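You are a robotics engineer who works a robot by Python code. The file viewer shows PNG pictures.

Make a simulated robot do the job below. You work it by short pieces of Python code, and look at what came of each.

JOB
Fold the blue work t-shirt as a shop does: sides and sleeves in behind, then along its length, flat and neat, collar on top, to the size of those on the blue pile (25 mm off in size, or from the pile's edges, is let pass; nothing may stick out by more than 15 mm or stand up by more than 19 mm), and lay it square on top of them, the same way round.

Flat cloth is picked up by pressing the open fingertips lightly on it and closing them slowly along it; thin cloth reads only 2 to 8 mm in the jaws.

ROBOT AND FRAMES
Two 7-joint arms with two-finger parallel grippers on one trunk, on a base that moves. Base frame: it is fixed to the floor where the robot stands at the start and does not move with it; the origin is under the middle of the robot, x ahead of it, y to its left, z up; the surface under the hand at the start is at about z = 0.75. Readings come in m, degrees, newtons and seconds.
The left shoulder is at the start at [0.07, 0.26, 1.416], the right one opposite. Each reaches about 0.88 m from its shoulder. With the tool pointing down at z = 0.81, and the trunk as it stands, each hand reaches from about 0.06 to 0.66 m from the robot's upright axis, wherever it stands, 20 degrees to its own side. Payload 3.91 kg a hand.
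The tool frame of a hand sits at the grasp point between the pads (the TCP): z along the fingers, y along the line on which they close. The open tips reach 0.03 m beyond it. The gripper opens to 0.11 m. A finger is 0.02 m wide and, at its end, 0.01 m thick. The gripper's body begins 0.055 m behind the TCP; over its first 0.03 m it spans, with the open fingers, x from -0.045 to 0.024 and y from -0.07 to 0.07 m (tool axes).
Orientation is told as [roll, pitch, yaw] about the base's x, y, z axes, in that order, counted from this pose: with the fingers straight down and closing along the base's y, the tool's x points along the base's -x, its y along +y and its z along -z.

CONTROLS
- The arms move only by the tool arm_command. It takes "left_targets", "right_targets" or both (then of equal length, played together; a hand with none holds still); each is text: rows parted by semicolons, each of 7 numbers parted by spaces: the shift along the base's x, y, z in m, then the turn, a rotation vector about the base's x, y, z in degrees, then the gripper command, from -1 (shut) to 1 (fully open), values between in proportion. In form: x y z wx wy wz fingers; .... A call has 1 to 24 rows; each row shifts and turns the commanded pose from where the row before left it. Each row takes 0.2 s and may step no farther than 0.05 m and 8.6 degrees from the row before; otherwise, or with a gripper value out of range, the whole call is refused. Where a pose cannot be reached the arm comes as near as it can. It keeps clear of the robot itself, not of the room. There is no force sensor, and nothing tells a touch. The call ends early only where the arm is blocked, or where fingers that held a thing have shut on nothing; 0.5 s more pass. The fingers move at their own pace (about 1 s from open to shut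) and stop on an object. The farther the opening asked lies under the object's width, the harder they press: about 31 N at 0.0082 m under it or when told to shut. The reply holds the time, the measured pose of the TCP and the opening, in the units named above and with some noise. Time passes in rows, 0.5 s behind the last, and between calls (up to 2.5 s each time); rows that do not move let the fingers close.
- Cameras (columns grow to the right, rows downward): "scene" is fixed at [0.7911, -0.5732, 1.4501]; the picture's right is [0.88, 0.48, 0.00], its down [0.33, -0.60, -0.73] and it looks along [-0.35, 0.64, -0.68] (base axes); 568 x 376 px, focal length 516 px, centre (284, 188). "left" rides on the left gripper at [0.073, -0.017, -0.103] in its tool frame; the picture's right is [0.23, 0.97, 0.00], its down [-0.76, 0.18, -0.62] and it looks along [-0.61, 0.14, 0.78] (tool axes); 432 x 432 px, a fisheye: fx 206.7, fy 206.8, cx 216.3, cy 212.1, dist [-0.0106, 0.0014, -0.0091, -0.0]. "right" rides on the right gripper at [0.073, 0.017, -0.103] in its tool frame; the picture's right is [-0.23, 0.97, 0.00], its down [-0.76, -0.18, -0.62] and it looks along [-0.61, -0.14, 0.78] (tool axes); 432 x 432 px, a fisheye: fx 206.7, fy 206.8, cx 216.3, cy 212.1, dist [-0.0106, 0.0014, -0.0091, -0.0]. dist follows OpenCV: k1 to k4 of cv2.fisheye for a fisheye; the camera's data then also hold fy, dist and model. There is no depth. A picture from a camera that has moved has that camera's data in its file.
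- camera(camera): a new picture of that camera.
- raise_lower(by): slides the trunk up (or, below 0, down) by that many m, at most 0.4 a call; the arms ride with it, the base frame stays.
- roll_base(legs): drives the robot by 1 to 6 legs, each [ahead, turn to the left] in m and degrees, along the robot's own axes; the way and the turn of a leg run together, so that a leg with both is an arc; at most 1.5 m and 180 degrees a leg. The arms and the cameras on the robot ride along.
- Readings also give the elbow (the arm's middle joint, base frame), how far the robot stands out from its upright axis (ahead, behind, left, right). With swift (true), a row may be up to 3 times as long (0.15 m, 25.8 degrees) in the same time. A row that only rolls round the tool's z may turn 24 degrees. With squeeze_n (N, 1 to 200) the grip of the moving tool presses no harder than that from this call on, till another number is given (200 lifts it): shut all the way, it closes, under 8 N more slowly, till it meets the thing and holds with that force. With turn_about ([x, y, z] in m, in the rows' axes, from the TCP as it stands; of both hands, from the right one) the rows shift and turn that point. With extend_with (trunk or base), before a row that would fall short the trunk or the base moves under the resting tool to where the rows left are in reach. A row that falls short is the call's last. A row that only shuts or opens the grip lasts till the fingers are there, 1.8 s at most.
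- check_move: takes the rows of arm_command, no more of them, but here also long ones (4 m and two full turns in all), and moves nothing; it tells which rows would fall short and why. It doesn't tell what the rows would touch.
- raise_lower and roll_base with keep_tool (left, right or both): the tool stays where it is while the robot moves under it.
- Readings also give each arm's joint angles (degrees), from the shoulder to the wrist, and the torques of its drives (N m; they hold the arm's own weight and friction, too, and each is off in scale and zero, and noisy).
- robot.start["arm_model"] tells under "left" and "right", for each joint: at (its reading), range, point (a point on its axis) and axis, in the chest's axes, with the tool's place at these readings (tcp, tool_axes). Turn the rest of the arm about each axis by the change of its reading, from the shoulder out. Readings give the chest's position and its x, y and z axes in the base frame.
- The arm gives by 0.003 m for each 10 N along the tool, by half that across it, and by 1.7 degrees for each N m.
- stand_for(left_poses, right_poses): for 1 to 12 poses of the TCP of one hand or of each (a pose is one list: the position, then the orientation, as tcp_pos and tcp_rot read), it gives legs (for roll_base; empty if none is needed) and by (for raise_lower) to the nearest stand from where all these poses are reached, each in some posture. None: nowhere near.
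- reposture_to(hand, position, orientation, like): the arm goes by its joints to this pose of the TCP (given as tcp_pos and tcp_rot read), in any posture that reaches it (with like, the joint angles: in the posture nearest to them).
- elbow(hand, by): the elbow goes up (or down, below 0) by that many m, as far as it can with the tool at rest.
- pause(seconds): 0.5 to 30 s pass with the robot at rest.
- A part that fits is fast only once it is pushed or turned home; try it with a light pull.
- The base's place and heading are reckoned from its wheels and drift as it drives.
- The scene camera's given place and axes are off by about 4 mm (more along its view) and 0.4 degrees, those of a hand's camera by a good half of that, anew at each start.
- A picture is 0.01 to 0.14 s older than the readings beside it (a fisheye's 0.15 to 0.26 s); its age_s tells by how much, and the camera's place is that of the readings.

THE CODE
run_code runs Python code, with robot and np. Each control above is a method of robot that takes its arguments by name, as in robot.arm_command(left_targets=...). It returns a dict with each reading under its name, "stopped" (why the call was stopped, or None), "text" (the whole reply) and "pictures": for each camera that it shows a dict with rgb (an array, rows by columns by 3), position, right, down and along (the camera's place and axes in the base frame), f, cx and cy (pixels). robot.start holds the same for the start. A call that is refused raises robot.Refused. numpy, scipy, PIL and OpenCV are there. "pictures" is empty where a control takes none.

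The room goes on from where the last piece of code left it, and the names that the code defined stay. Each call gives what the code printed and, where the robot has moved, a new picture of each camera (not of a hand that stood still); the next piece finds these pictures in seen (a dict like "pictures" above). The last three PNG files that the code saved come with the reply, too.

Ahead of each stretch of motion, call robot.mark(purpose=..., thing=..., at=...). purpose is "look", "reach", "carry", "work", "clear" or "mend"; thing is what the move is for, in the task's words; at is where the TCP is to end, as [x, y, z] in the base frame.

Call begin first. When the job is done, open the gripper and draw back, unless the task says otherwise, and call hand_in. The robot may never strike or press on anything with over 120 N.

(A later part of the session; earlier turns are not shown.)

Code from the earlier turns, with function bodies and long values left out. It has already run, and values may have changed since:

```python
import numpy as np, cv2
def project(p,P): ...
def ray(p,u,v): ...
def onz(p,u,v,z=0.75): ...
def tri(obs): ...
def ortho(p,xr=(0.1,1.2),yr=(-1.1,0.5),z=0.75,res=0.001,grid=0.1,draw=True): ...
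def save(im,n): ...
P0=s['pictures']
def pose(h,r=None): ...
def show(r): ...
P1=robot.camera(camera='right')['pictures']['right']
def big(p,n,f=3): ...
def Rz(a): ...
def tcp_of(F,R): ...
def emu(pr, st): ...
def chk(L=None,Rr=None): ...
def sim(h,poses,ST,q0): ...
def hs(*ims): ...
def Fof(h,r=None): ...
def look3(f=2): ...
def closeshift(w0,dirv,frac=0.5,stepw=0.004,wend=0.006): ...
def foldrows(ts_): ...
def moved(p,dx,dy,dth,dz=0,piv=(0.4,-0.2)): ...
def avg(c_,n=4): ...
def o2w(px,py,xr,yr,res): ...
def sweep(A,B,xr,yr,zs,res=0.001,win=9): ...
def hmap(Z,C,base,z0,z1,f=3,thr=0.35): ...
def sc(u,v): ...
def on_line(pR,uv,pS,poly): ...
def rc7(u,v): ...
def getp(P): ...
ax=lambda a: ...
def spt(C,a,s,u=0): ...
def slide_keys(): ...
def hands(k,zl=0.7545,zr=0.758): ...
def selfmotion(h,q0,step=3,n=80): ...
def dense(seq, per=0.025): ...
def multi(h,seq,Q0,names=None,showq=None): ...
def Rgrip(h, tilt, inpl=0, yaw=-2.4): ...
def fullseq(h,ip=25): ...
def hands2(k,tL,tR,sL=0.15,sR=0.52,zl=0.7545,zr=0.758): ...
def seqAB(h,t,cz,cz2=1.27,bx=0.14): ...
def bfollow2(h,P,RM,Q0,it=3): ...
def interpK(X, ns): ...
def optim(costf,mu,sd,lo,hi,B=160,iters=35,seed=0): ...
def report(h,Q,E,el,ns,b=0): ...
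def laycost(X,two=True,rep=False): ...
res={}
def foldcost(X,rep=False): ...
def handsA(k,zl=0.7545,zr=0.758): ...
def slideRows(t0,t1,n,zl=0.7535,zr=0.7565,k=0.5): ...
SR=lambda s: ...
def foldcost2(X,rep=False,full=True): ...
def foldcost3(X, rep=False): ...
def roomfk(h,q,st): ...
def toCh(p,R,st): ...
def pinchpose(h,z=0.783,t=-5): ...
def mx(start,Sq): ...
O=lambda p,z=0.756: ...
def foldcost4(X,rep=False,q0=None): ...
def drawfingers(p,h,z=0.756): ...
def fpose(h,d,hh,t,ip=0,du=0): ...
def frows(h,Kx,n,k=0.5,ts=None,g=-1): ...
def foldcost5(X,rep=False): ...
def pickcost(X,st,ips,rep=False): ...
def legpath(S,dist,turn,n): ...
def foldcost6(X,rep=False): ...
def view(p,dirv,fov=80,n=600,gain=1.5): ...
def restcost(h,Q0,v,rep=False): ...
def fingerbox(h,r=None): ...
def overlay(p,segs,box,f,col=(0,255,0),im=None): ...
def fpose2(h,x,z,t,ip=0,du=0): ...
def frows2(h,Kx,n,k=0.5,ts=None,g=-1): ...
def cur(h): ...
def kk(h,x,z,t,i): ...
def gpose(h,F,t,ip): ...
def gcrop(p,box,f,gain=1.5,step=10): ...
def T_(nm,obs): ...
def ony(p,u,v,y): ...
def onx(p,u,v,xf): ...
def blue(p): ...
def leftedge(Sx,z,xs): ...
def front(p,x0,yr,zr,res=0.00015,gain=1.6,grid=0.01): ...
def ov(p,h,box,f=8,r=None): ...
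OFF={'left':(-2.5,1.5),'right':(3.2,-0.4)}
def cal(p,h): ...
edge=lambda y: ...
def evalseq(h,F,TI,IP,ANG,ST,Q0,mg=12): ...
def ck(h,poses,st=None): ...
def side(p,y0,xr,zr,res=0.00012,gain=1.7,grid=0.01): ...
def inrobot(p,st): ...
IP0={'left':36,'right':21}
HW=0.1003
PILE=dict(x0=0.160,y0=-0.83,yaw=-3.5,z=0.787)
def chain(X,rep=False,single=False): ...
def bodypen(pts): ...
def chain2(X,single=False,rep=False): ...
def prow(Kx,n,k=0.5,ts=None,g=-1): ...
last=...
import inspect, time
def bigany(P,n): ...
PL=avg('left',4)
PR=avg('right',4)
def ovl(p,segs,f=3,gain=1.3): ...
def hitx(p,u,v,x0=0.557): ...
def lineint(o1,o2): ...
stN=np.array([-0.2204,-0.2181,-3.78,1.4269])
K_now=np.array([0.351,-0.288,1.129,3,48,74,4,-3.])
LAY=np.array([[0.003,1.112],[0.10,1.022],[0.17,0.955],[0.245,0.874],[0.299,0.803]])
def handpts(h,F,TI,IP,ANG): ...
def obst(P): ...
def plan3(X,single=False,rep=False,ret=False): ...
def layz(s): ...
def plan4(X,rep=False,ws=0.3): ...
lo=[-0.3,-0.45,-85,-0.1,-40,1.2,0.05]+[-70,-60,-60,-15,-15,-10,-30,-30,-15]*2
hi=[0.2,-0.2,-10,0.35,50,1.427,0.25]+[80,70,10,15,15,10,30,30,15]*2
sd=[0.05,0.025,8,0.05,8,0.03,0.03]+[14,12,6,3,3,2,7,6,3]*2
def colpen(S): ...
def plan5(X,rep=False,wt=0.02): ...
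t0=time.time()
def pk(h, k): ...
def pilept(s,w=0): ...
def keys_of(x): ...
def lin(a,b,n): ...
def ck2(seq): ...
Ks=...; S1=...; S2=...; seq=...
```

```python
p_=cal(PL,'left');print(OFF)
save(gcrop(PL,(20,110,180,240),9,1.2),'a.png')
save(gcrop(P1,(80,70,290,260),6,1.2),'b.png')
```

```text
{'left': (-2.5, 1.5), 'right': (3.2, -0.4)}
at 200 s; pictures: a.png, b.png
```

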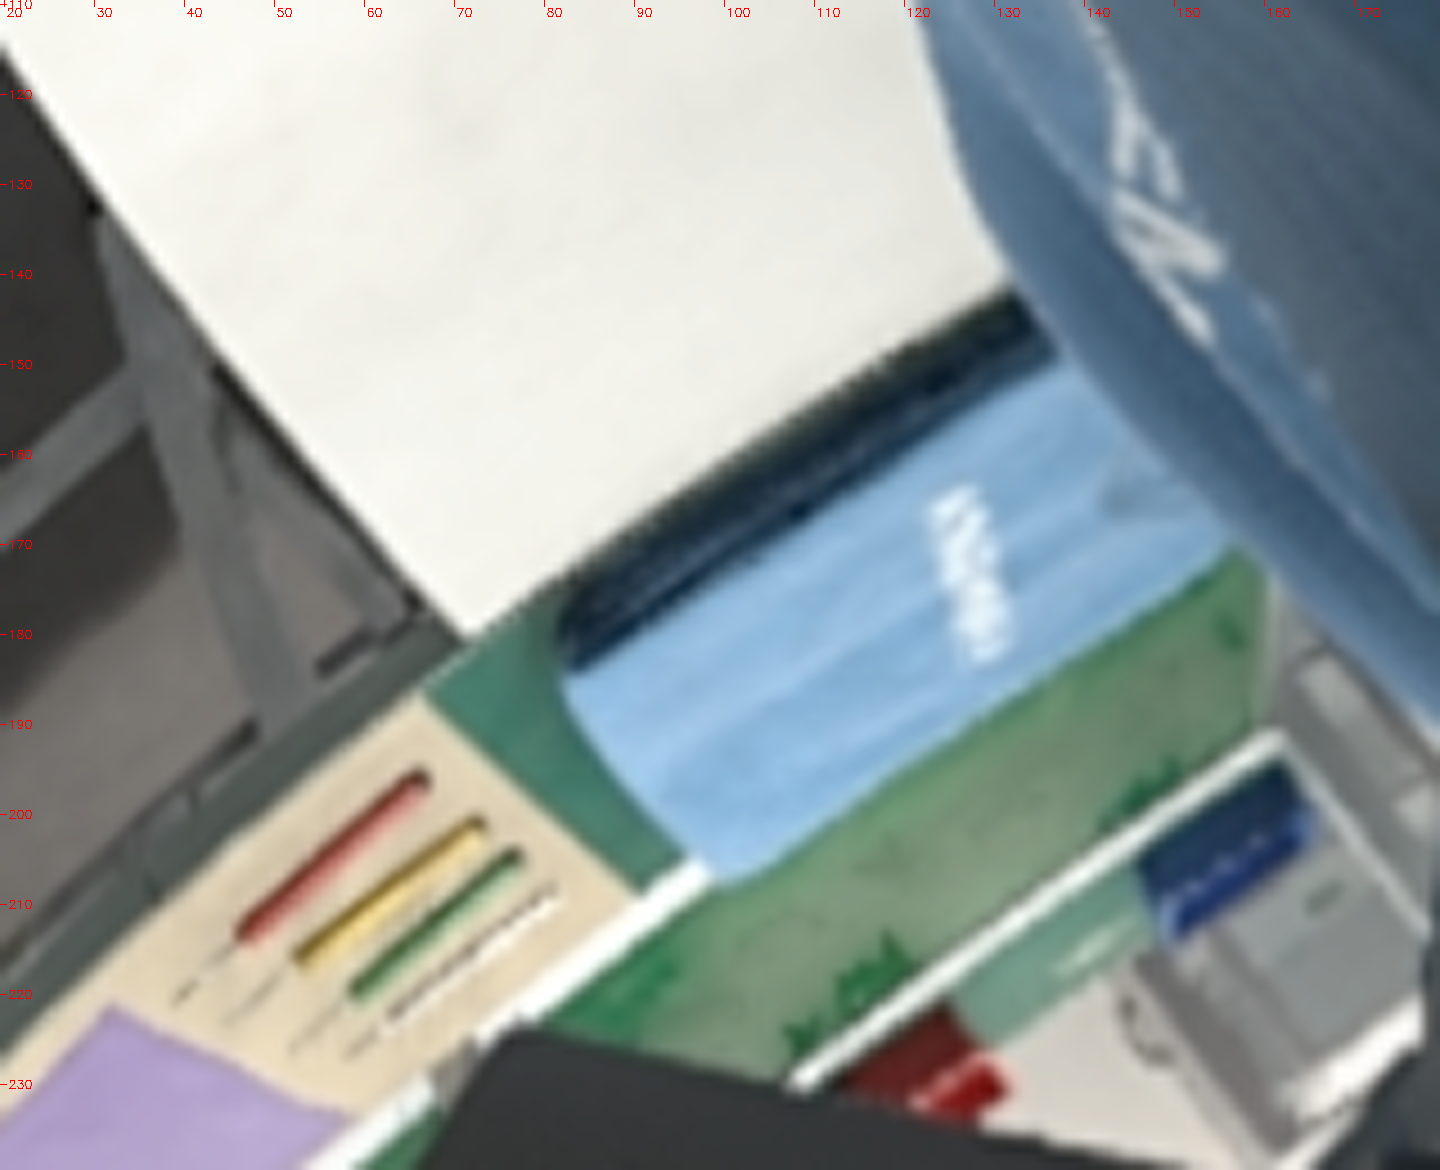

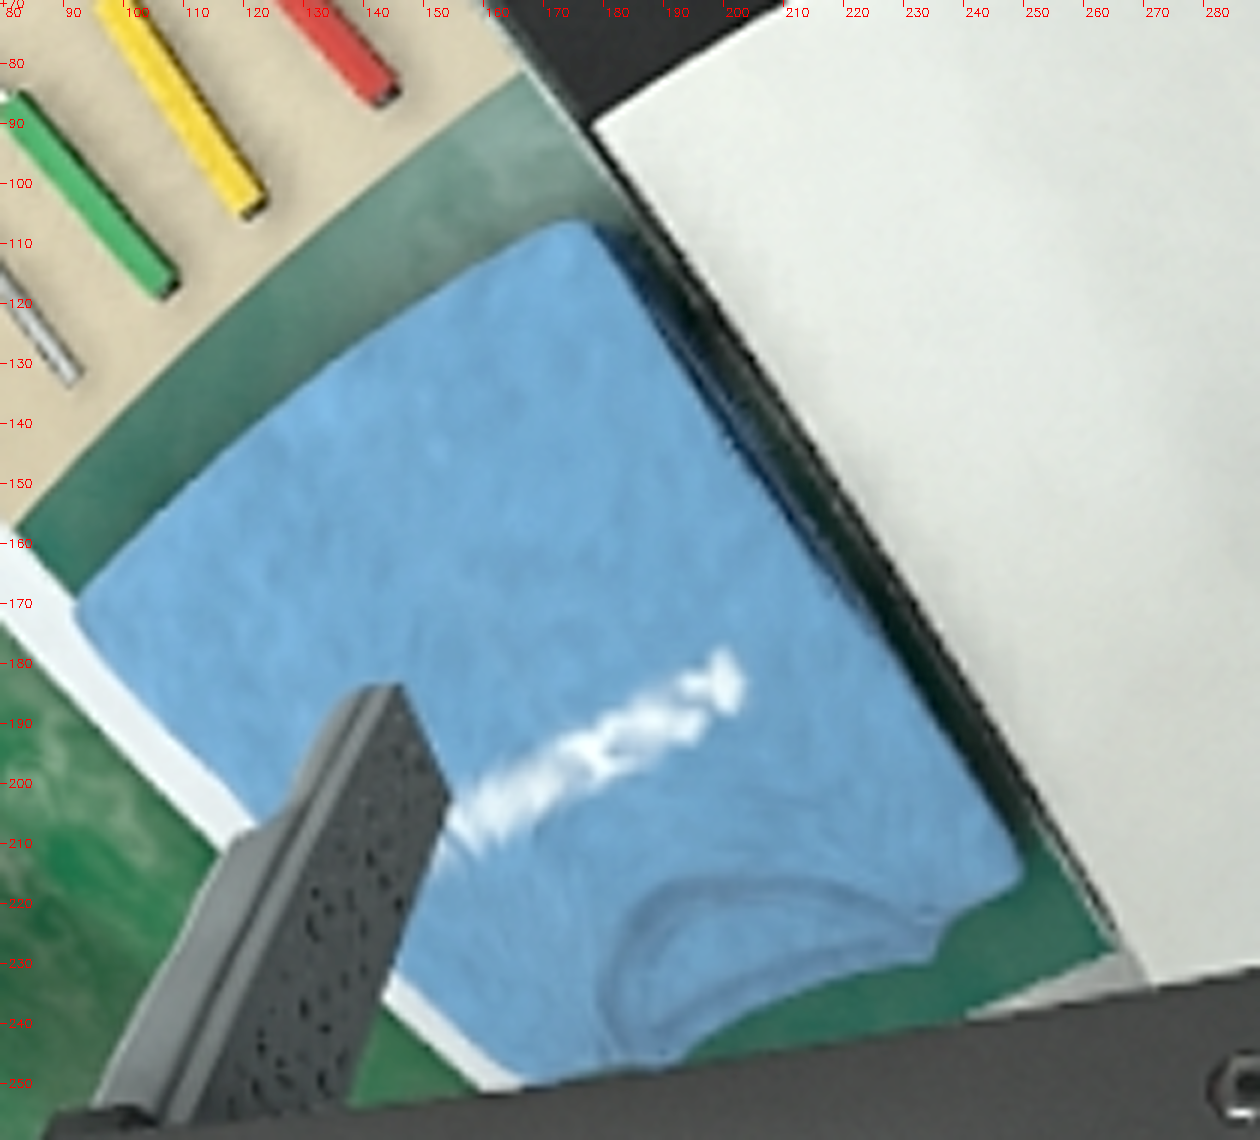

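```python
from scipy.optimize import least_squares
Pa=cal(P1,'right');Pb=cal(PL,'left')
M={'table':((178.0,89.7),(71.5,180.3)),'matL':((166.5,81.3),(66.2,186.3)),'matR':((82,157.3),(91,209)),'red':((143.5,85.5),(66.3,195.6)),'yel':((121.7,104.2),(72.7,200.8)),'grn':((107.6,118),(76.8,204.3)),
   'pileNL':((176.5,105.5),(81.7,185)),'pileNR':((91.3,170.7),(99.3,208.5)),'printL':((201,182.5),(125,164))}
def fitres(x,rep=False):
    A_=moved(Pa,x[0],x[1],x[2]);B_=dict(Pb);B_['cx']=Pb['cx']+x[3];B_['cy']=Pb['cy']+x[4];r_=[x[3]/2,x[4]/2]
    for k,(a,b) in M.items():
        X,_=tri([(A_,*a),(B_,*b)]);u,v=project(A_,X);r_+=[u-a[0],v-a[1]];u,v=project(B_,X);r_+=[u-b[0],v-b[1]]
        if k=='table': r_.append((X[2]-0.751)/0.001)
        if rep: print(k,X.round(4),np.round(r_[-4:],1))
    return np.array(r_,float)
f_=least_squares(fitres,[-0.003,-0.022,-2.4,0,0],diff_step=1e-3,x_scale=[.01,.01,1,1,1]);print(f_.x.round(4));fitres(f_.x,True)
print('table corner from PL alone',onz(Pb,71.5,180.3,0.751).round(3),'edge',onz(Pb,20,115.5,0.751).round(3),onz(Pb,45,149,0.751).round(3),'right edge',onz(Pb,100,159.5,0.751).round(3),onz(Pb,130,140,0.751).round(3))
```

```text
[ 0.0058 -0.0018 -0.8385 -0.1376 -0.3875]
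table [ 0.1674 -0.6645  0.751 ] [ 0.1 -0.1  0.  -0. ]
matL [ 0.1384 -0.6718  0.7519] [ 0.1  0.3 -0.2  0.1]
matR [ 0.1248 -0.9667  0.75  ] [ 0.3  0.5 -0.3  0.2]
red [ 0.1135 -0.7125  0.7576] [ 0.   0.1 -0.1  0. ]
yel [ 0.1107 -0.7767  0.7567] [ 0.1  0.2 -0.1  0.1]
grn [ 0.1082 -0.826   0.7551] [-0.1 -0.   0.  -0. ]
pileNL [ 0.1907 -0.679   0.7836] [-0.3 -0.5  0.3 -0.2]
pileNR [ 0.1678 -0.942   0.7852] [-0.4 -0.6  0.3 -0.2]
printL [ 0.3598 -0.7438  0.7815] [ 0.   0.1 -0.1  0. ]
table corner from PL alone [ 0.168 -0.662  0.751] edge [ 0.182 -0.312  0.751] [ 0.177 -0.456  0.751] right edge [ 0.29  -0.664  0.751] [ 0.413 -0.665  0.751]
at 200 s; pictures: none, as the robot has not moved
```

```python
Pm=moved(Pa,*f_.x[:3]);P0m=moved(cal(P0['right'],'right'),*f_.x[:3])
save(hs(ortho(Pm,(0.1,0.62),(-1.05,-0.62),0.783,0.0006,0.05),ortho(P0m,(0.1,0.62),(-1.05,-0.62),0.783,0.0006,0.05)),'a.png')
for nm,uv in (('NL',(176.5,105.5)),('NR',(91.3,170.7)),('Nmid',(131,129.5)),('FL',(250,215.5)),('collarL',(235,229)),('collarR',(190,247.5)),('Redge',(160,248))): print(nm,onz(Pm,*uv,0.783).round(3))
print('post',onz(P0m,35.5,212,0.751).round(3),onz(P0m,30,207,0.765).round(3), onz(Pm,54,127,0.765).round(3),onz(Pm,48,118,0.765).round(3))
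```

```text
NL [ 0.192 -0.679  0.783]
NR [ 0.17  -0.945  0.783]
Nmid [ 0.169 -0.786  0.783]
FL [ 0.505 -0.698  0.783]
collarL [ 0.523 -0.754  0.783]
collarR [ 0.515 -0.902  0.783]
Redge [ 0.468 -0.982  0.783]
post [ 0.606 -1.014  0.751] [ 0.576 -1.003  0.765] [ 0.005 -0.957  0.765] [-0.028 -0.954  0.765]
at 200 s; pictures: a.png
```

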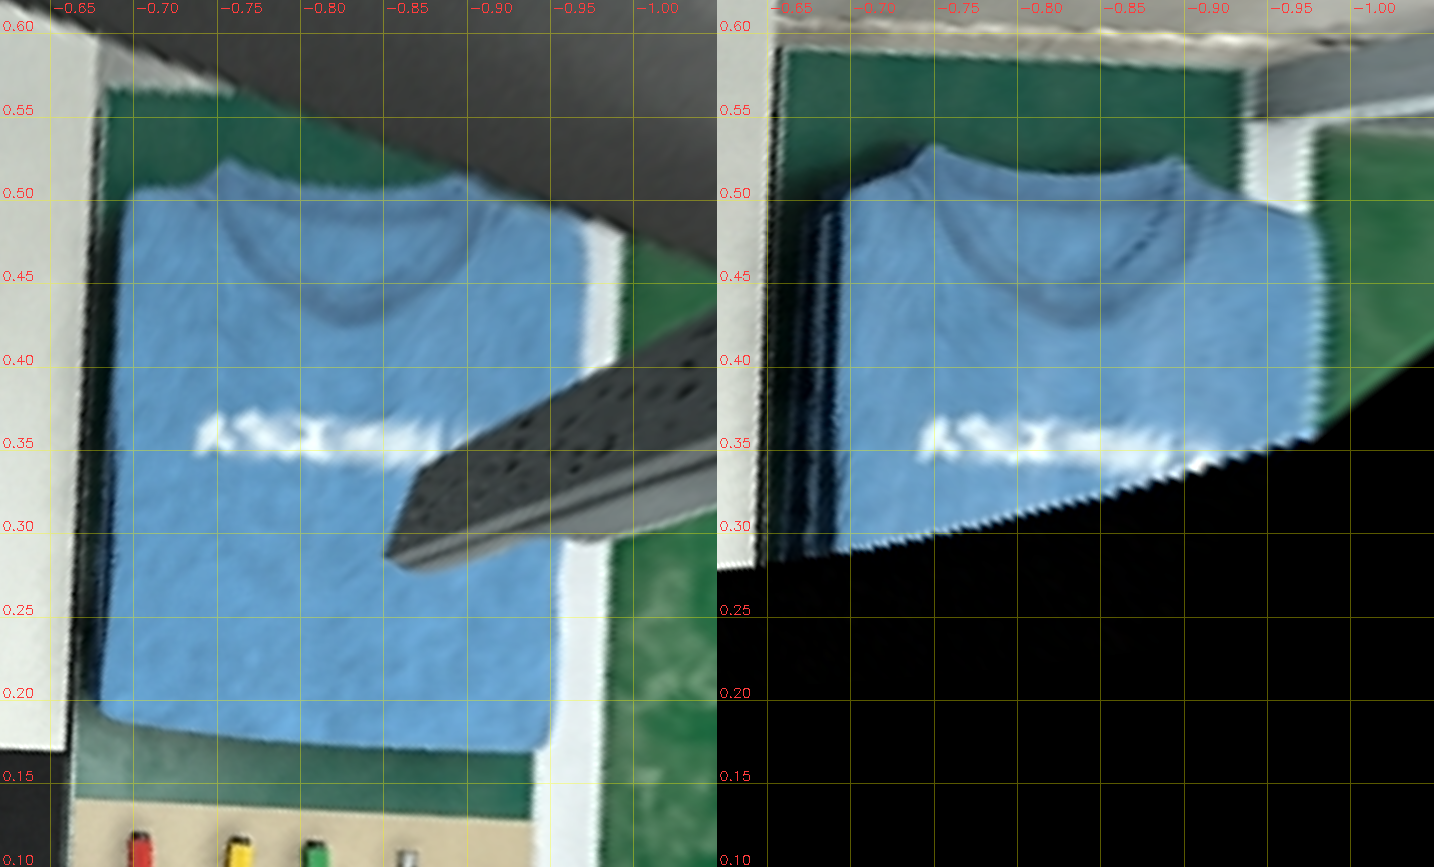

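```python
print('leg foot',onz(Pb,30.3,133.5,0.0).round(3),'leg top edges',[ (np.asarray(Pb['position'])[:2].round(3),(ray(Pb,*uv)[:2]/np.linalg.norm(ray(Pb,*uv)[:2])).round(3)) for uv in ((33,143),(38.5,141))])
PILE.update(x0=0.172,y0=-0.817,yaw=-3.4,z=0.785);POST=np.array([0.586,-1.003]);SHY=-0.987
LAY=np.array([[0.003,1.110],[0.10,1.020],[0.17,0.953],[0.245,0.872],[0.299,0.801]])
def colpen(S):
    hr=np.radians(S[...,2]);return (500*np.maximum(0,S[...,0]-0.055*np.cos(hr)-0.098*np.sin(hr)-0.150))**2+(500*np.maximum(0,0.33-np.hypot(S[...,0]-0.2,S[...,1]+0.63)))**2+(300*np.maximum(0,-0.40-S[...,1]))**2
t0=time.time()
for j,(mu,fix) in enumerate([(res['p5',0][1],True),(res['p5',1][1],False)]):
    lo_=list(lo);hi_=list(hi);lo_[5]=1.12;hi_[6]=0.27
    if fix: lo_[3]=hi_[3]=lo_[4]=hi_[4]=0
    r_=optim(plan5,mu,np.array(sd)*0.5,lo_,hi_,B=160,iters=50,seed=j);res['p6',j]=r_;print(j,r_[0],time.time()-t0);plan5(r_[1][None],True)
```

```text
leg foot [-0.031 -0.987  0.   ] leg top edges [(array([ 0.286, -0.05 ]), array([-0.319, -0.948])), (array([ 0.286, -0.05 ]), array([-0.281, -0.96 ]))]
0 152.86575365532318 12.721494197845459
left tilts [-13.  -2. -25.] inplane [ 4. -1. -0.] yaw [-14.   1.   0.] cost [7.9] clear [0.315] max j6 52.0
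   l 0 [ 54  40 -73 119 -25 -42  20] m 24 e 0 el [ 0.69 -0.19  1.25]
   l 1 [ 61 -12 -81 104 -67 -44 124] m 10 e 0 el [ 0.51 -0.47  1.25]
   l 2 [ 48   6 -95  67 -21 -29  75] m 10 e 0 el [ 0.56 -0.36  1.17]
   l 3 [ 59  11 -83  92 -50 -40  97] m 29 e 0 el [ 0.62 -0.37  1.08]
   l 4 [ 55  15 -77  75 -44  -9  89] m 34 e 0 el [ 0.62 -0.34  1.06]
right tilts [ 49.  25. -13.] inplane [1. 3. 6.] yaw [ 3. -2.  5.] cost [84.3] clear [0.024] max j6 77.0
   r 0 [  10   -7  -41  112   67  -33 -127] m 15 e 0 el [ 0.1  -0.56  1.06]
   r 1 [ 16  89 -55 132   1 -30 -30] m 8 e 1 el [-0.25 -0.83  1.4 ]
   r 2 [ 40  21 -65  61 -19 -47 -45] m 12 e 0 el [ 0.09 -0.79  1.16]
   r 3 [ 41  23 -38  85 -61 -69 -28] m 22 e 0 el [ 0.08 -0.81  1.01]
   r 4 [ 62  -1 -50  27 -57 -75 -54] m 11 e 0 el [ 0.26 -0.76  1.1 ]
after ride [[ 0.511 -0.734]] [-37.] stands [  0.121  -0.31  -44.209   1.427] [  0.121  -0.31  -44.209   1.266] leg [0.] [0.] sm [0.27]
1 121.05475467035909 25.664775133132935
left tilts [ -3.  -2. -24.] inplane [4. 0. 0.] yaw [-14.  -1.   0.] cost [6.6] clear [0.315] max j6 53.0
   l 0 [ 54  40 -73 119 -25 -42  20] m 24 e 0 el [ 0.66 -0.17  1.25]
   l 1 [ 62 -12 -77  96 -69 -48 114] m 10 e 0 el [ 0.46 -0.44  1.26]
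   l 2 [ 51   5 -89  58 -25 -23  72] m 11 e 0 el [ 0.52 -0.35  1.19]
   l 3 [ 53  -6 -89  73 -37 -35  77] m 17 e 0 el [ 0.56 -0.34  1.12]
   l 4 [ 52 -10 -84  38 -39   4  70] m 12 e 0 el [ 0.54 -0.36  1.12]
right tilts [ 48.  24. -18.] inplane [1. 2. 4.] yaw [-1. -0.  2.] cost [84.6] clear [0.023] max j6 75.0
   r 0 [  10   -7  -41  112   67  -33 -127] m 15 e 0 el [ 0.05 -0.5   1.06]
   r 1 [ 16  68 -28 120 -35 -33 -24] m 15 e 2 el [-0.27 -0.76  1.28]
   r 2 [ 47  11 -56  38 -23 -37 -62] m 23 e 0 el [ 0.1  -0.72  1.18]
   r 3 [ 24  41 -33  95 -50 -61 -30] m 33 e 0 el [ 0.06 -0.84  1.09]
   r 4 [ 52  12 -46  29 -57 -74 -50] m 11 e 0 el [ 0.3  -0.78  1.14]
after ride [[ 0.447 -0.699]] [-41.] stands [  0.083  -0.253 -47.567   1.427] [  0.144  -0.305 -32.358   1.349] leg [0.08] [15.] sm [0.255]
at 200 s; pictures: none, as the robot has not moved
```

```python
G1=np.array([0.116,-0.305,-46.0]);b0=np.array(last['robot x, y, heading']);b0[2]=-3.7
tt=G1[2]-b0[2];A2=np.c_[ax(b0[2]),ax(b0[2]+tt/2)];d1,ch=np.linalg.solve(A2,G1[:2]-b0[:2]);d2=ch/np.sinc(np.radians(tt/2)/np.pi)
legs=[[round(float(d1),4),0.0],[round(float(d2),4),round(float(tt),2)]];print(legs)
robot.mark(purpose='carry',thing='folded blue work t-shirt',at=[0.47,-0.82,0.83])
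bef=last
last=robot.roll_base(legs=legs);show(last);print(last['text'][:400])
```

```text
[[0.1657, 0.0], [0.1916, -42.3]]
stopped None
  clock 204.7
  left_tcp_pos [0.5695, -0.6418, 1.1446]
  left_tcp_rot [55.3, -25.4, -161.0]
  left_opening 0.0079
  left_elbow [0.7, -0.205, 1.254]
  left_joint angles [54.0, 40.4, -73.2, 119.4, -25.2, -42.0, 20.0]
  right_tcp_pos [0.4278, -0.7989, 1.1369]
  right_tcp_rot [-74.8, 4.8, 33.9]
  right_opening 0.0059
  right_elbow [0.097, -0.586, 1.066]
  right_joint angles [13.2, -3.5, -46.8, 111.4, 73.3, -35.5, -124.9]
  chest position [0.129, -0.3115, 1.4276]
  robot x, y, heading [0.1292, -0.3052, -45.8]
  stands out [0.59, 0.28, 0.56, 0.33]
clock: 204.7
left_tcp_pos: [0.5695, -0.6418, 1.1446]
left_tcp_rot: [55.3, -25.4, -161.0]
left_opening: 0.0079
left_joint angles: [54.0, 40.4, -73.2, 119.4, -25.2, -42.0, 20.0]
left_joint torques: [12.79, 3.56, 7.01, 4.82, 1.91, 0.33, -0.1]
left_elbow: [0.7, -0.205, 1.254]
right_tcp_pos: [0.4278, -0.7989, 1.1369]
right_tcp_rot: [-74.8, 4.8, 33.9]
right_opening: 0.0059
right_joint angles: [13.2, -3.
at 205 s; pictures: scene, right, left
```

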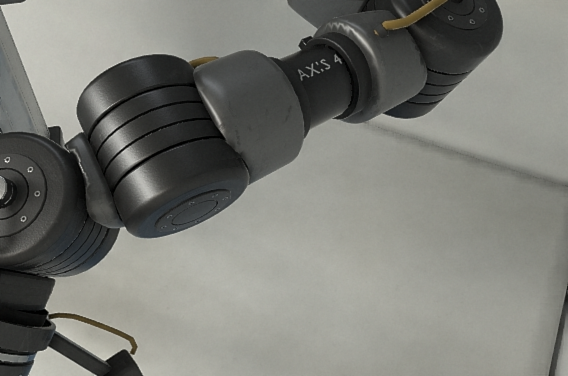

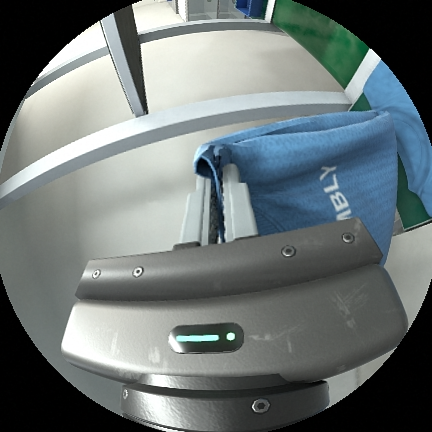

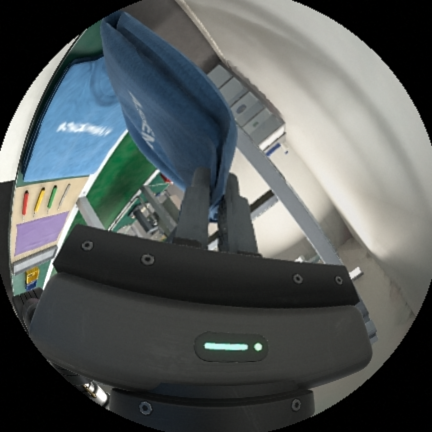

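```python
PLo,PRo=PL,PR
PLg=avg('left',6);PRg=avg('right',6)
big(PLg,'a.png',3);big(PRg,'b.png',3)
save(hs(ortho(cal(PLg,'left'),(0.05,0.66),(-1.08,-0.60),0.784,0.0006,0.05),ortho(cal(PRg,'right'),(0.05,0.66),(-1.08,-0.60),0.784,0.0006,0.05)),'c.png')
print(PLg['position'],PRg['position'],last['chest axes'])
```

```text
[ 0.6188 -0.5238  1.1542] [ 0.3095 -0.7511  1.1534] [[0.6973, -0.7168, -0.0012], [0.7168, 0.6973, 0.0005], [0.0005, -0.0012, 1.0]]
at 205 s; pictures: a.png, b.png, c.png
```

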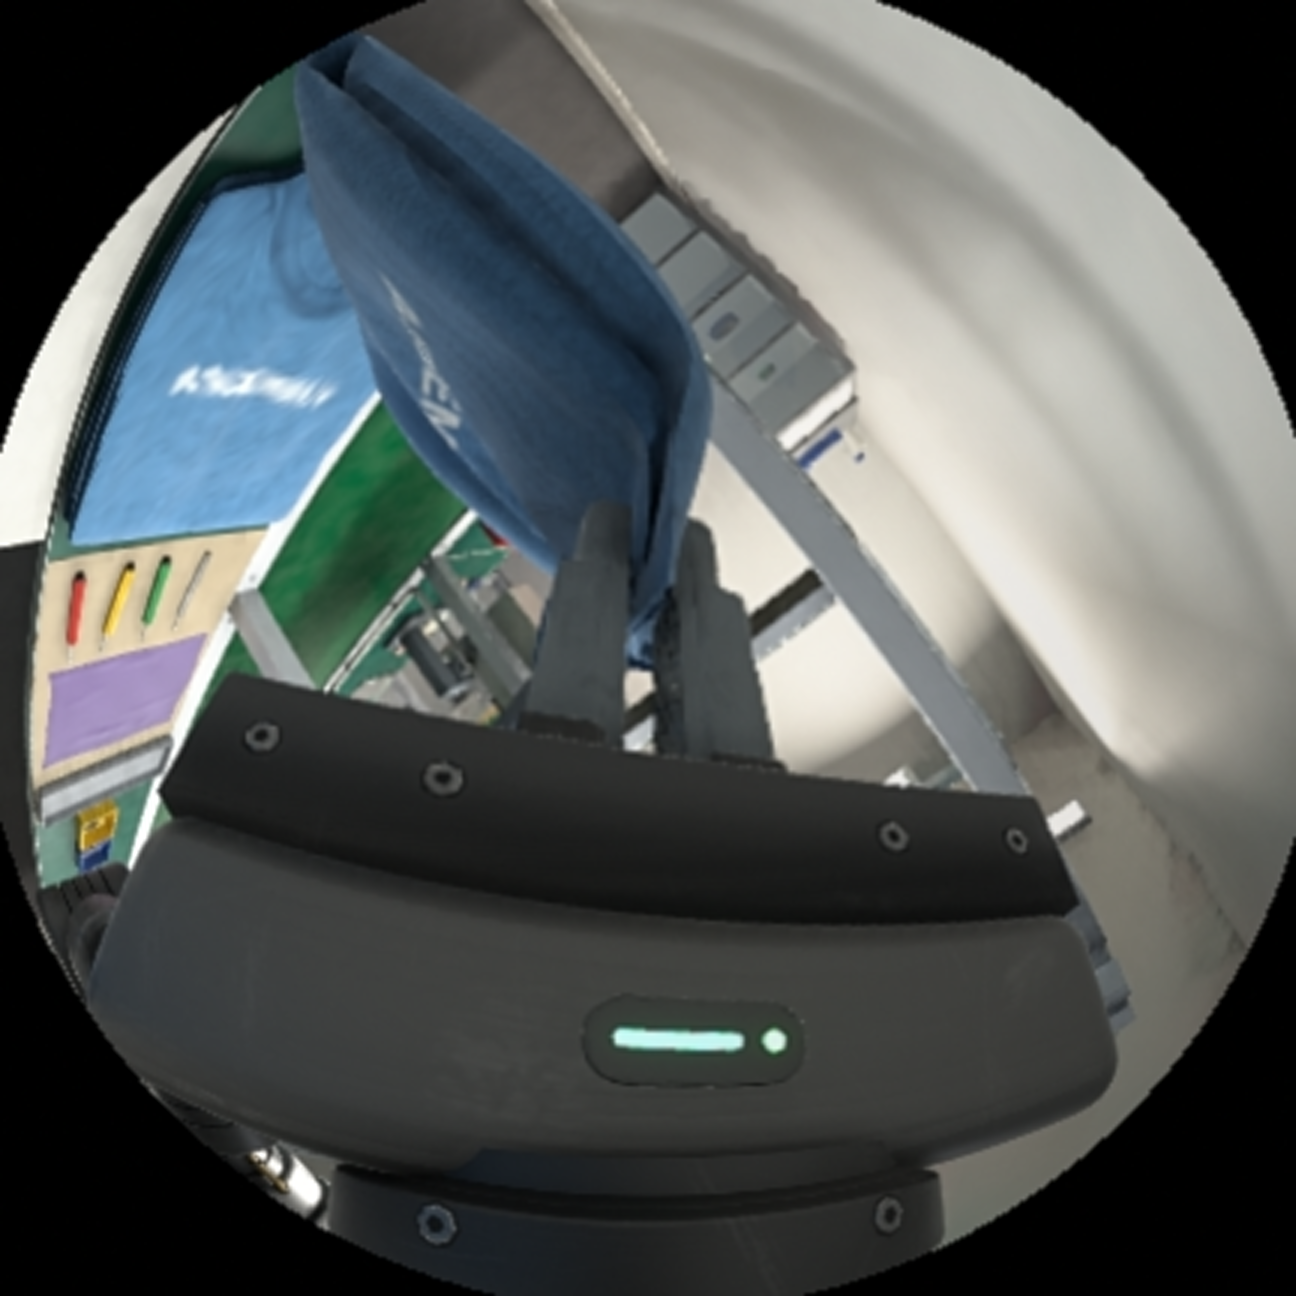

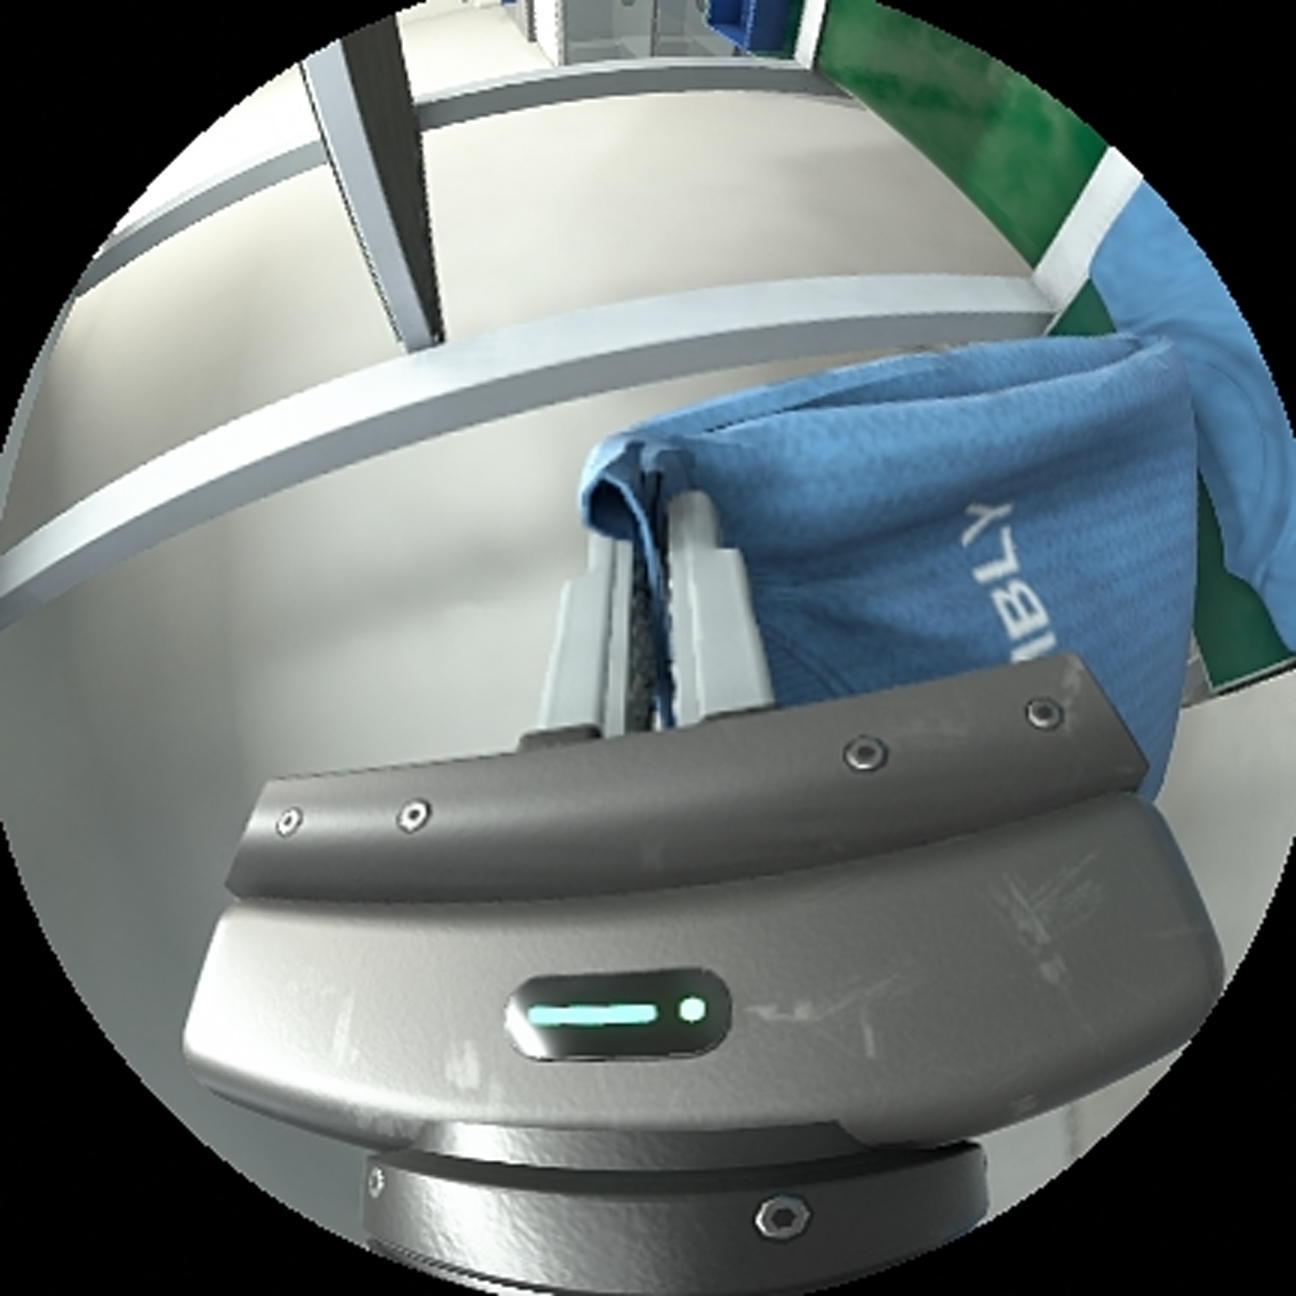

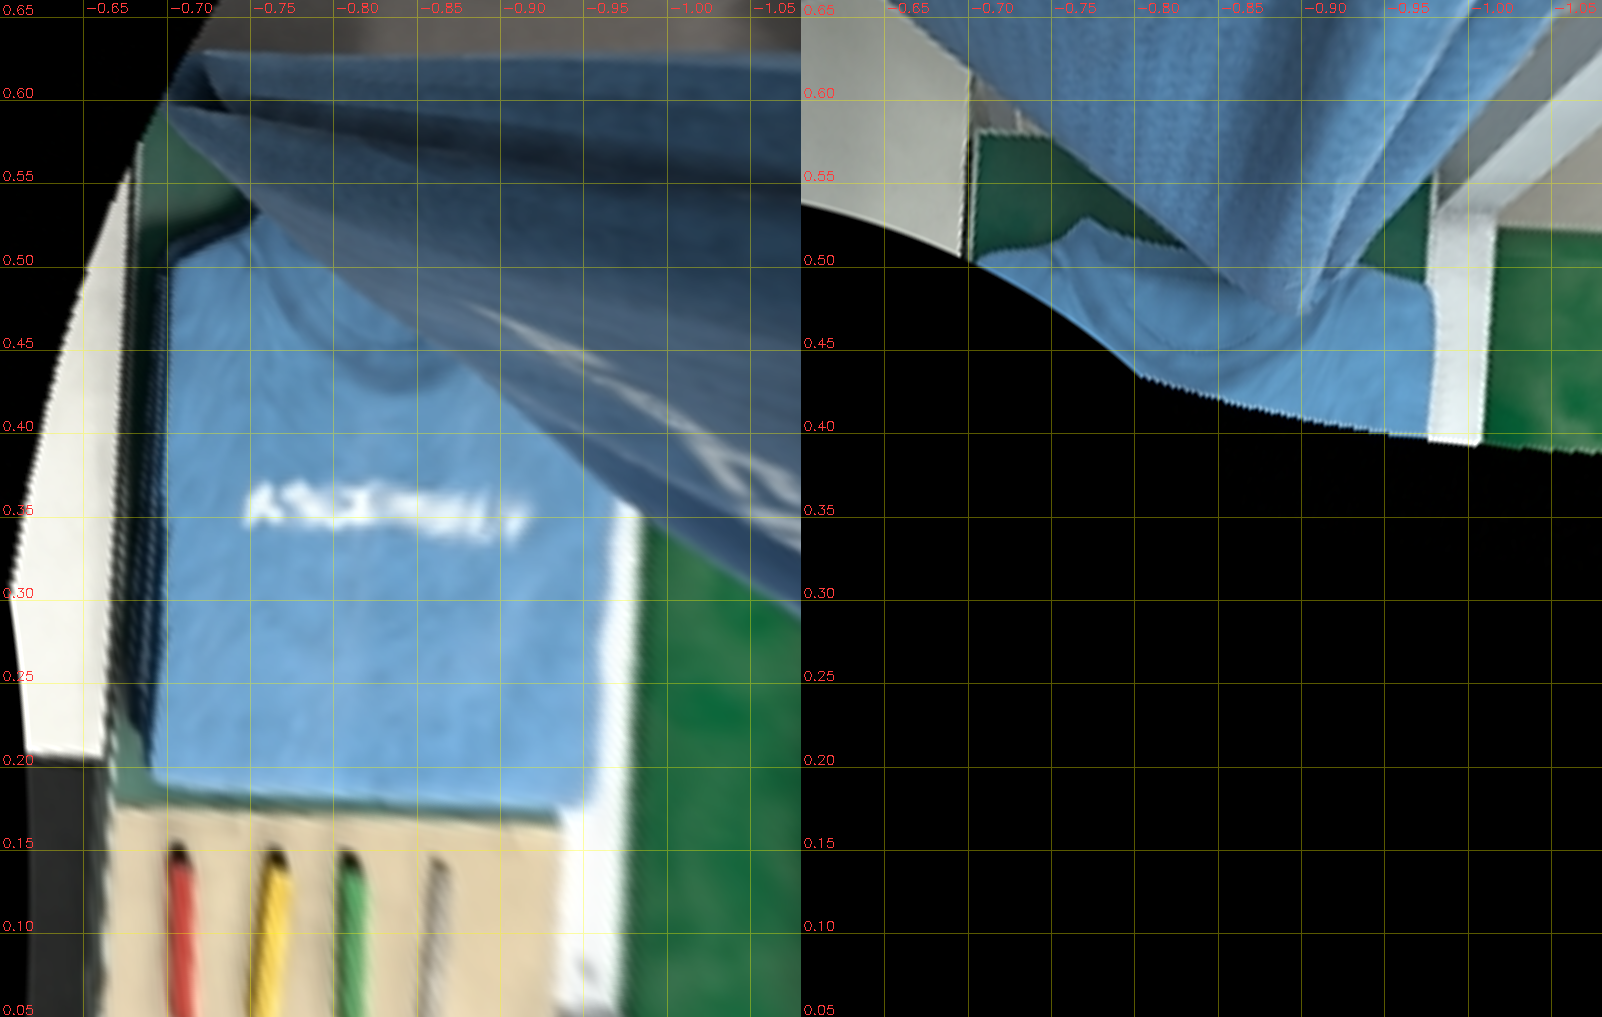

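```python
Lc,Rc=cal(PLg,'left'),cal(PRg,'right')
f3=lambda u,v:((u+0.5)/3-0.5,(v+0.5)/3-0.5)
def bearing(p,u,v):
    d=ray(p,*f3(u,v));return np.degrees(np.arctan2(d[1],d[0])).round(2),np.degrees(np.arcsin(d[2])).round(1)
print('R post edges: far/right',[bearing(Rc,*q) for q in ((200,435),(400,352),(650,288),(850,274),(1030,282))])
print('R near corner',[bearing(Rc,*q) for q in ((200,495),(400,398),(650,336),(850,312),(1050,314))])
print('R left',[bearing(Rc,*q) for q in ((200,520),(400,445),(650,378),(850,345),(1040,333))])
print('L post',[bearing(Lc,*q) for q in ((712,385),(860,545),(1000,750))],[bearing(Lc,*q) for q in ((712,445),(835,595),(975,790))])
def li(o1,o2): return lineint((o1[0],*f3(*o1[1:])),(o2[0],*f3(*o2[1:])))
print('corner +x,+y',li((Rc,650,378),(Lc,860,545)),' corner -x,-y',li((Rc,650,288),(Lc,835,595)),'corner -x,+y',li((Rc,650,336),(Lc,838,592)))
print('post base',onz(Rc,*f3(1057,313),0.752).round(3),onz(Rc,*f3(1032,281),0.765).round(3))
for q in ((345,42),(375,150),(405,250),(432,343),(303,65),(408,350)):
    d=ray(Rc,*f3(*q));print(q,[(np.asarray(Rc['position'])+d*(y-Rc['position'][1])/d[1]).round(3) for y in (-1.0,-1.03,-1.06)])
```

```text
R post edges: far/right [(np.float64(-50.7), np.float64(28.6)), (np.float64(-50.87), np.float64(9.5)), (np.float64(-51.12), np.float64(-13.3)), (np.float64(-50.36), np.float64(-30.9)), (np.float64(-49.52), np.float64(-46.8))]
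R near corner [(np.float64(-45.16), np.float64(30.3)), (np.float64(-46.78), np.float64(10.5)), (np.float64(-46.6), np.float64(-12.5)), (np.float64(-46.32), np.float64(-30.4)), (np.float64(-45.44), np.float64(-48.3))]
R left [(np.float64(-42.83), np.float64(31.0)), (np.float64(-42.6), np.float64(11.6)), (np.float64(-42.69), np.float64(-11.7)), (np.float64(-42.86), np.float64(-29.9)), (np.float64(-42.94), np.float64(-47.2))]
L post [(np.float64(-94.15), np.float64(-16.1)), (np.float64(-93.35), np.float64(3.6)), (np.float64(-93.69), np.float64(26.1))] [(np.float64(-97.97), np.float64(-11.9)), (np.float64(-98.03), np.float64(5.7)), (np.float64(-97.97), np.float64(27.7))]
corner +x,+y [ 0.59 -1.01]  corner -x,-y [ 0.545 -1.044] corner -x,+y [ 0.554 -1.009]
post base [ 0.554 -1.001  0.752] [ 0.544 -1.027  0.765]
(345, 42) [array([ 0.347, -1.   ,  1.188]), array([ 0.352, -1.03 ,  1.192]), array([ 0.356, -1.06 ,  1.197])]
(375, 150) [array([ 0.401, -1.   ,  1.188]), array([ 0.412, -1.03 ,  1.192]), array([ 0.423, -1.06 ,  1.196])]
(405, 250) [array([ 0.454, -1.   ,  1.188]), array([ 0.471, -1.03 ,  1.192]), array([ 0.489, -1.06 ,  1.196])]
(432, 343) [array([ 0.513, -1.   ,  1.19 ]), array([ 0.537, -1.03 ,  1.195]), array([ 0.562, -1.06 ,  1.199])]
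(303, 65) [array([ 0.35 , -1.   ,  1.205]), array([ 0.355, -1.03 ,  1.211]), array([ 0.36 , -1.06 ,  1.217])]
(408, 350) [array([ 0.512, -1.   ,  1.203]), array([ 0.537, -1.03 ,  1.209]), array([ 0.561, -1.06 ,  1.215])]
at 205 s; pictures: none, as the robot has not moved
```

```python
PILE.update(x0=0.177,y0=-0.823,yaw=-3.3,z=0.784);POST=np.array([0.572,-1.025]);SHY=-1.012
st1=np.array([0.129,-0.3115,-45.79,1.4276])
def keynow(r=None):
    FL,FR=Fof('left',r),Fof('right',r);c=(FL+FR)/2;d=FL-FR;ang=np.degrees(np.arctan2(d[1],d[0]))-90;out=[]
    for h in ('left','right'):
        R=pose(h,r)[1]*Rz(-90 if h=='left' else 90).inv();a,t,ip=R.as_euler('ZYX',degrees=True);out.append((-t,-ip-IP0[h],a-ang))
    return np.r_[c,ang,out[0][0],out[1][0],out[0][1],out[1][1],out[0][2],out[1][2]],np.linalg.norm(d)/2,d[2]
K1_,hw_,dz_=keynow();print(K1_.round(3),hw_,dz_)
def plan7(X,rep=False,ws=0.3,wt=0.02):
    B=len(X);o=np.ones(B);dist,turn,c2,sm,mx_,my_,ma_=X[:,:7].T
    S1=np.tile(st1,(B,1));LP=legpath(S1,dist,turn,6)
    for k,s_ in enumerate(LP): s_[:,3]=st1[3]+(c2-st1[3])*(k+1)/6
    S2=LP[-1]
    pa=ax(PILE['yaw']);pc=lambda s,z:np.c_[np.array([PILE['x0'],PILE['y0']])+(s*o)[:,None]*pa,z*o]
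    C=np.array([np.tile(K1_[:3],(B,1)),np.c_[mx_,my_,1.125*o],pc(*LAY[0]),pc(sm,layz(sm)),pc(sm,layz(sm)),pc(*LAY[4])])
    A=np.array([K1_[3]*o,ma_]+[PILE['yaw']*o]*4);ns=[9,9,10,6,10]
    Ci,Ai=interpK(C,ns),interpK(A,ns);STi=np.array([S1]*29+LP+[S2]*10)
    tot=0.01*turn**2+100*dist**2+8*np.minimum(1,np.abs(turn)/3+np.abs(dist)/0.01)+300*((mx_-0.35)**2+(my_+0.79)**2)+0.01*(ma_+21)**2
    for i,h in enumerate(('left','right')):
        v=X[:,7+12*i:19+12*i];sg=1-2*i
        F=Ci+sg*HW*np.stack([-np.sin(np.radians(Ai)),np.cos(np.radians(Ai)),0*Ai],-1)
        TI=interpK(np.array([K1_[4+i]*o,v[:,9],v[:,0],v[:,1],v[:,1],v[:,2]]),ns);IP=IP0[h]+interpK(np.array([K1_[6+i]*o,v[:,10],v[:,3],v[:,4],v[:,4],v[:,5]]),ns)
        AN=Ai+interpK(np.array([K1_[8+i]*o,v[:,11],v[:,6],v[:,7],v[:,7],v[:,8]]),ns)
        c,Q,E,el=evalseq(h,F,TI,IP,AN,STi,np.tile(last[h+'_joint angles'],(B,1)))
        ob=obst(handpts(h,F,TI,IP,AN)).min(0);sing=np.maximum(0,np.abs(Q[...,5])-76).max(0)
        tot=tot+c+ws*sing**2+0.15*(v[:,[3,4,5,10]]**2).sum(1)+0.03*(v[:,6]**2+v[:,11]**2)+0.05*v[:,7]**2+0.2*v[:,8]**2+0.15*np.maximum(0,v[:,2]+28)**2+0.01*np.maximum(0,-v[:,0]-35)**2+0.01*np.maximum(0,v[:,0]-35)**2+0.015*np.maximum(0,v[:,1]-15)**2+(500*np.maximum(0,0.025-ob))**2
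        if rep: print(h,'tilts',v[0,[9,0,1,2]].round(),'inplane',v[0,[10,3,4,5]].round(),'yaw',v[0,[11,6,7,8]].round(),'cost',c.round(1),'clear',ob.round(3),'max j6',np.abs(Q[...,5]).max().round());report(h,Q,E,el,ns)
    tot=tot+wt*(np.maximum(0,np.abs(X[:,19]-X[:,7])-35)**2+np.maximum(0,np.abs(X[:,20]-X[:,8])-25)**2+np.maximum(0,np.abs(X[:,28]-X[:,16])-35)**2)
    if rep: print('mid',X[0,4:7].round(3),'stand 2',S2[0].round(3),'leg',dist.round(3),turn.round(),'sm',sm.round(3))
    return tot
mu7=[0,0,1.27,0.25,0.35,-0.79,-21, -12,0,-26,4,0,0,-14,0,0,18,4,-7, 50,25,-14,2,3,6,0,-2,4,62,0,0]
sd7=[0.02,6,0.03,0.02,0.02,0.02,5]+[8,8,4,2,2,2,5,4,2,8,2,4]*2
lo7=[-0.1,-30,1.12,0.1,0.2,-0.9,-45]+[-70,-60,-60,-15,-15,-10,-30,-30,-15,-60,-15,-30]*2;hi7=[0.02,40,1.427,0.27,0.5,-0.7,10]+[80,70,10,15,15,10,30,30,15,85,15,30]*2
t0=time.time()
for j in (0,1):
    lo_=list(lo7);hi_=list(hi7);mu=list(mu7)
    if j==0: lo_[0]=hi_[0]=lo_[1]=hi_[1]=0
    else: mu[1]=12;mu[2]=1.33
    r_=optim(plan7,mu,sd7,lo_,hi_,B=170,iters=55,seed=j);res['p7',j]=r_;print(j,r_[0],time.time()-t0);plan7(r_[1][None],True)
```

```text
[  0.507  -0.745   1.129 -39.232  47.96   74.077   3.831  -3.241   0.008   0.25 ] 0.10056260508123815 0.00011058077805903288
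0 90.20053876100191 17.03520679473877
left tilts [ 15. -18.  -4. -30.] inplane [ 2.  3. -0. -0.] yaw [-7. -8.  0.  0.] cost [6.9] clear [0.303] max j6 47.0
   l 0 [ 54  40 -73 119 -25 -42  20] m 24 e 0 el [ 0.7  -0.21  1.25]
   l 1 [ 69  13 -75 105 -65 -38  85] m 18 e 0 el [ 0.65 -0.4   1.3 ]
   l 2 [ 58 -12 -77 104 -70 -47 130] m 10 e 0 el [ 0.51 -0.48  1.24]
   l 3 [ 47   8 -92  67 -22 -27  73] m 11 e 0 el [ 0.57 -0.36  1.17]
   l 4 [ 58  13 -80  93 -51 -40  97] m 30 e 0 el [ 0.63 -0.37  1.07]
   l 5 [ 53  16 -74  74 -46  -5  89] m 33 e 0 el [ 0.63 -0.34  1.05]
right tilts [ 62.  30.  23. -14.] inplane [-0. -0.  0.  7.] yaw [5. 3. 1. 6.] cost [23.] clear [0.041] max j6 78.0
   r 0 [  13   -4  -47  111   73  -36 -125] m 10 e 0 el [ 0.1  -0.59  1.07]
   r 1 [ 17  37 -30 120  -5 -60 -53] m 10 e 0 el [-0.08 -0.78  1.14]
   r 2 [ 27  70 -29 132 -70 -35  -1] m 12 e 0 el [-0.2  -0.85  1.31]
   r 3 [ 39  19 -56  58 -23 -44 -56] m 12 e 0 el [ 0.09 -0.78  1.15]
   r 4 [ 41  19 -31  81 -66 -67 -36] m 17 e 0 el [ 0.09 -0.8   1.01]
   r 5 [ 62  -3 -51  27 -54 -76 -59] m 12 e 0 el [ 0.26 -0.76  1.1 ]
mid [  0.405  -0.836 -21.702] stand 2 [  0.129  -0.312 -45.79    1.26 ] leg [0.] [0.] sm [0.27]
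1 67.00674161946067 33.61673378944397
left tilts [ 18. -18.  -6. -27.] inplane [1. 3. 0. 0.] yaw [-7. -8. -0.  0.] cost [6.9] clear [0.301] max j6 47.0
   l 0 [ 54  40 -73 119 -25 -42  20] m 24 e 0 el [ 0.7  -0.21  1.25]
   l 1 [ 69  15 -74 105 -64 -37  80] m 19 e 0 el [ 0.66 -0.39  1.3 ]
   l 2 [ 58 -12 -78 104 -70 -47 131] m 10 e 0 el [ 0.5  -0.48  1.24]
   l 3 [ 47   8 -91  67 -23 -24  73] m 11 e 0 el [ 0.57 -0.36  1.17]
   l 4 [ 53  -4 -90  68 -36 -27  76] m 18 e 0 el [ 0.56 -0.34  1.12]
   l 5 [ 52 -10 -86  37 -40   9  71] m 13 e 0 el [ 0.54 -0.37  1.13]
right tilts [ 64.  30.  21. -20.] inplane [-1.  0.  1.  3.] yaw [4. 4. 0. 3.] cost [21.5] clear [0.032] max j6 77.0
   r 0 [  13   -4  -47  111   73  -36 -125] m 10 e 0 el [ 0.1  -0.59  1.07]
   r 1 [ 17  33 -33 119   5 -60 -61] m 10 e 0 el [-0.07 -0.76  1.12]
   r 2 [ 26  71 -29 132 -68 -35  -3] m 12 e 1 el [-0.2  -0.85  1.32]
   r 3 [ 40  17 -58  56 -25 -47 -54] m 12 e 0 el [ 0.1  -0.78  1.16]
   r 4 [ 26  38 -35  91 -50 -62 -30] m 33 e 0 el [ 0.09 -0.85  1.08]
   r 5 [ 52  11 -44  28 -59 -76 -49] m 10 e 0 el [ 0.31 -0.79  1.14]
mid [  0.421  -0.834 -23.543] stand 2 [  0.144  -0.324 -31.174   1.349] leg [0.02] [15.] sm [0.27]
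at 205 s; pictures: none, as the robot has not moved
```

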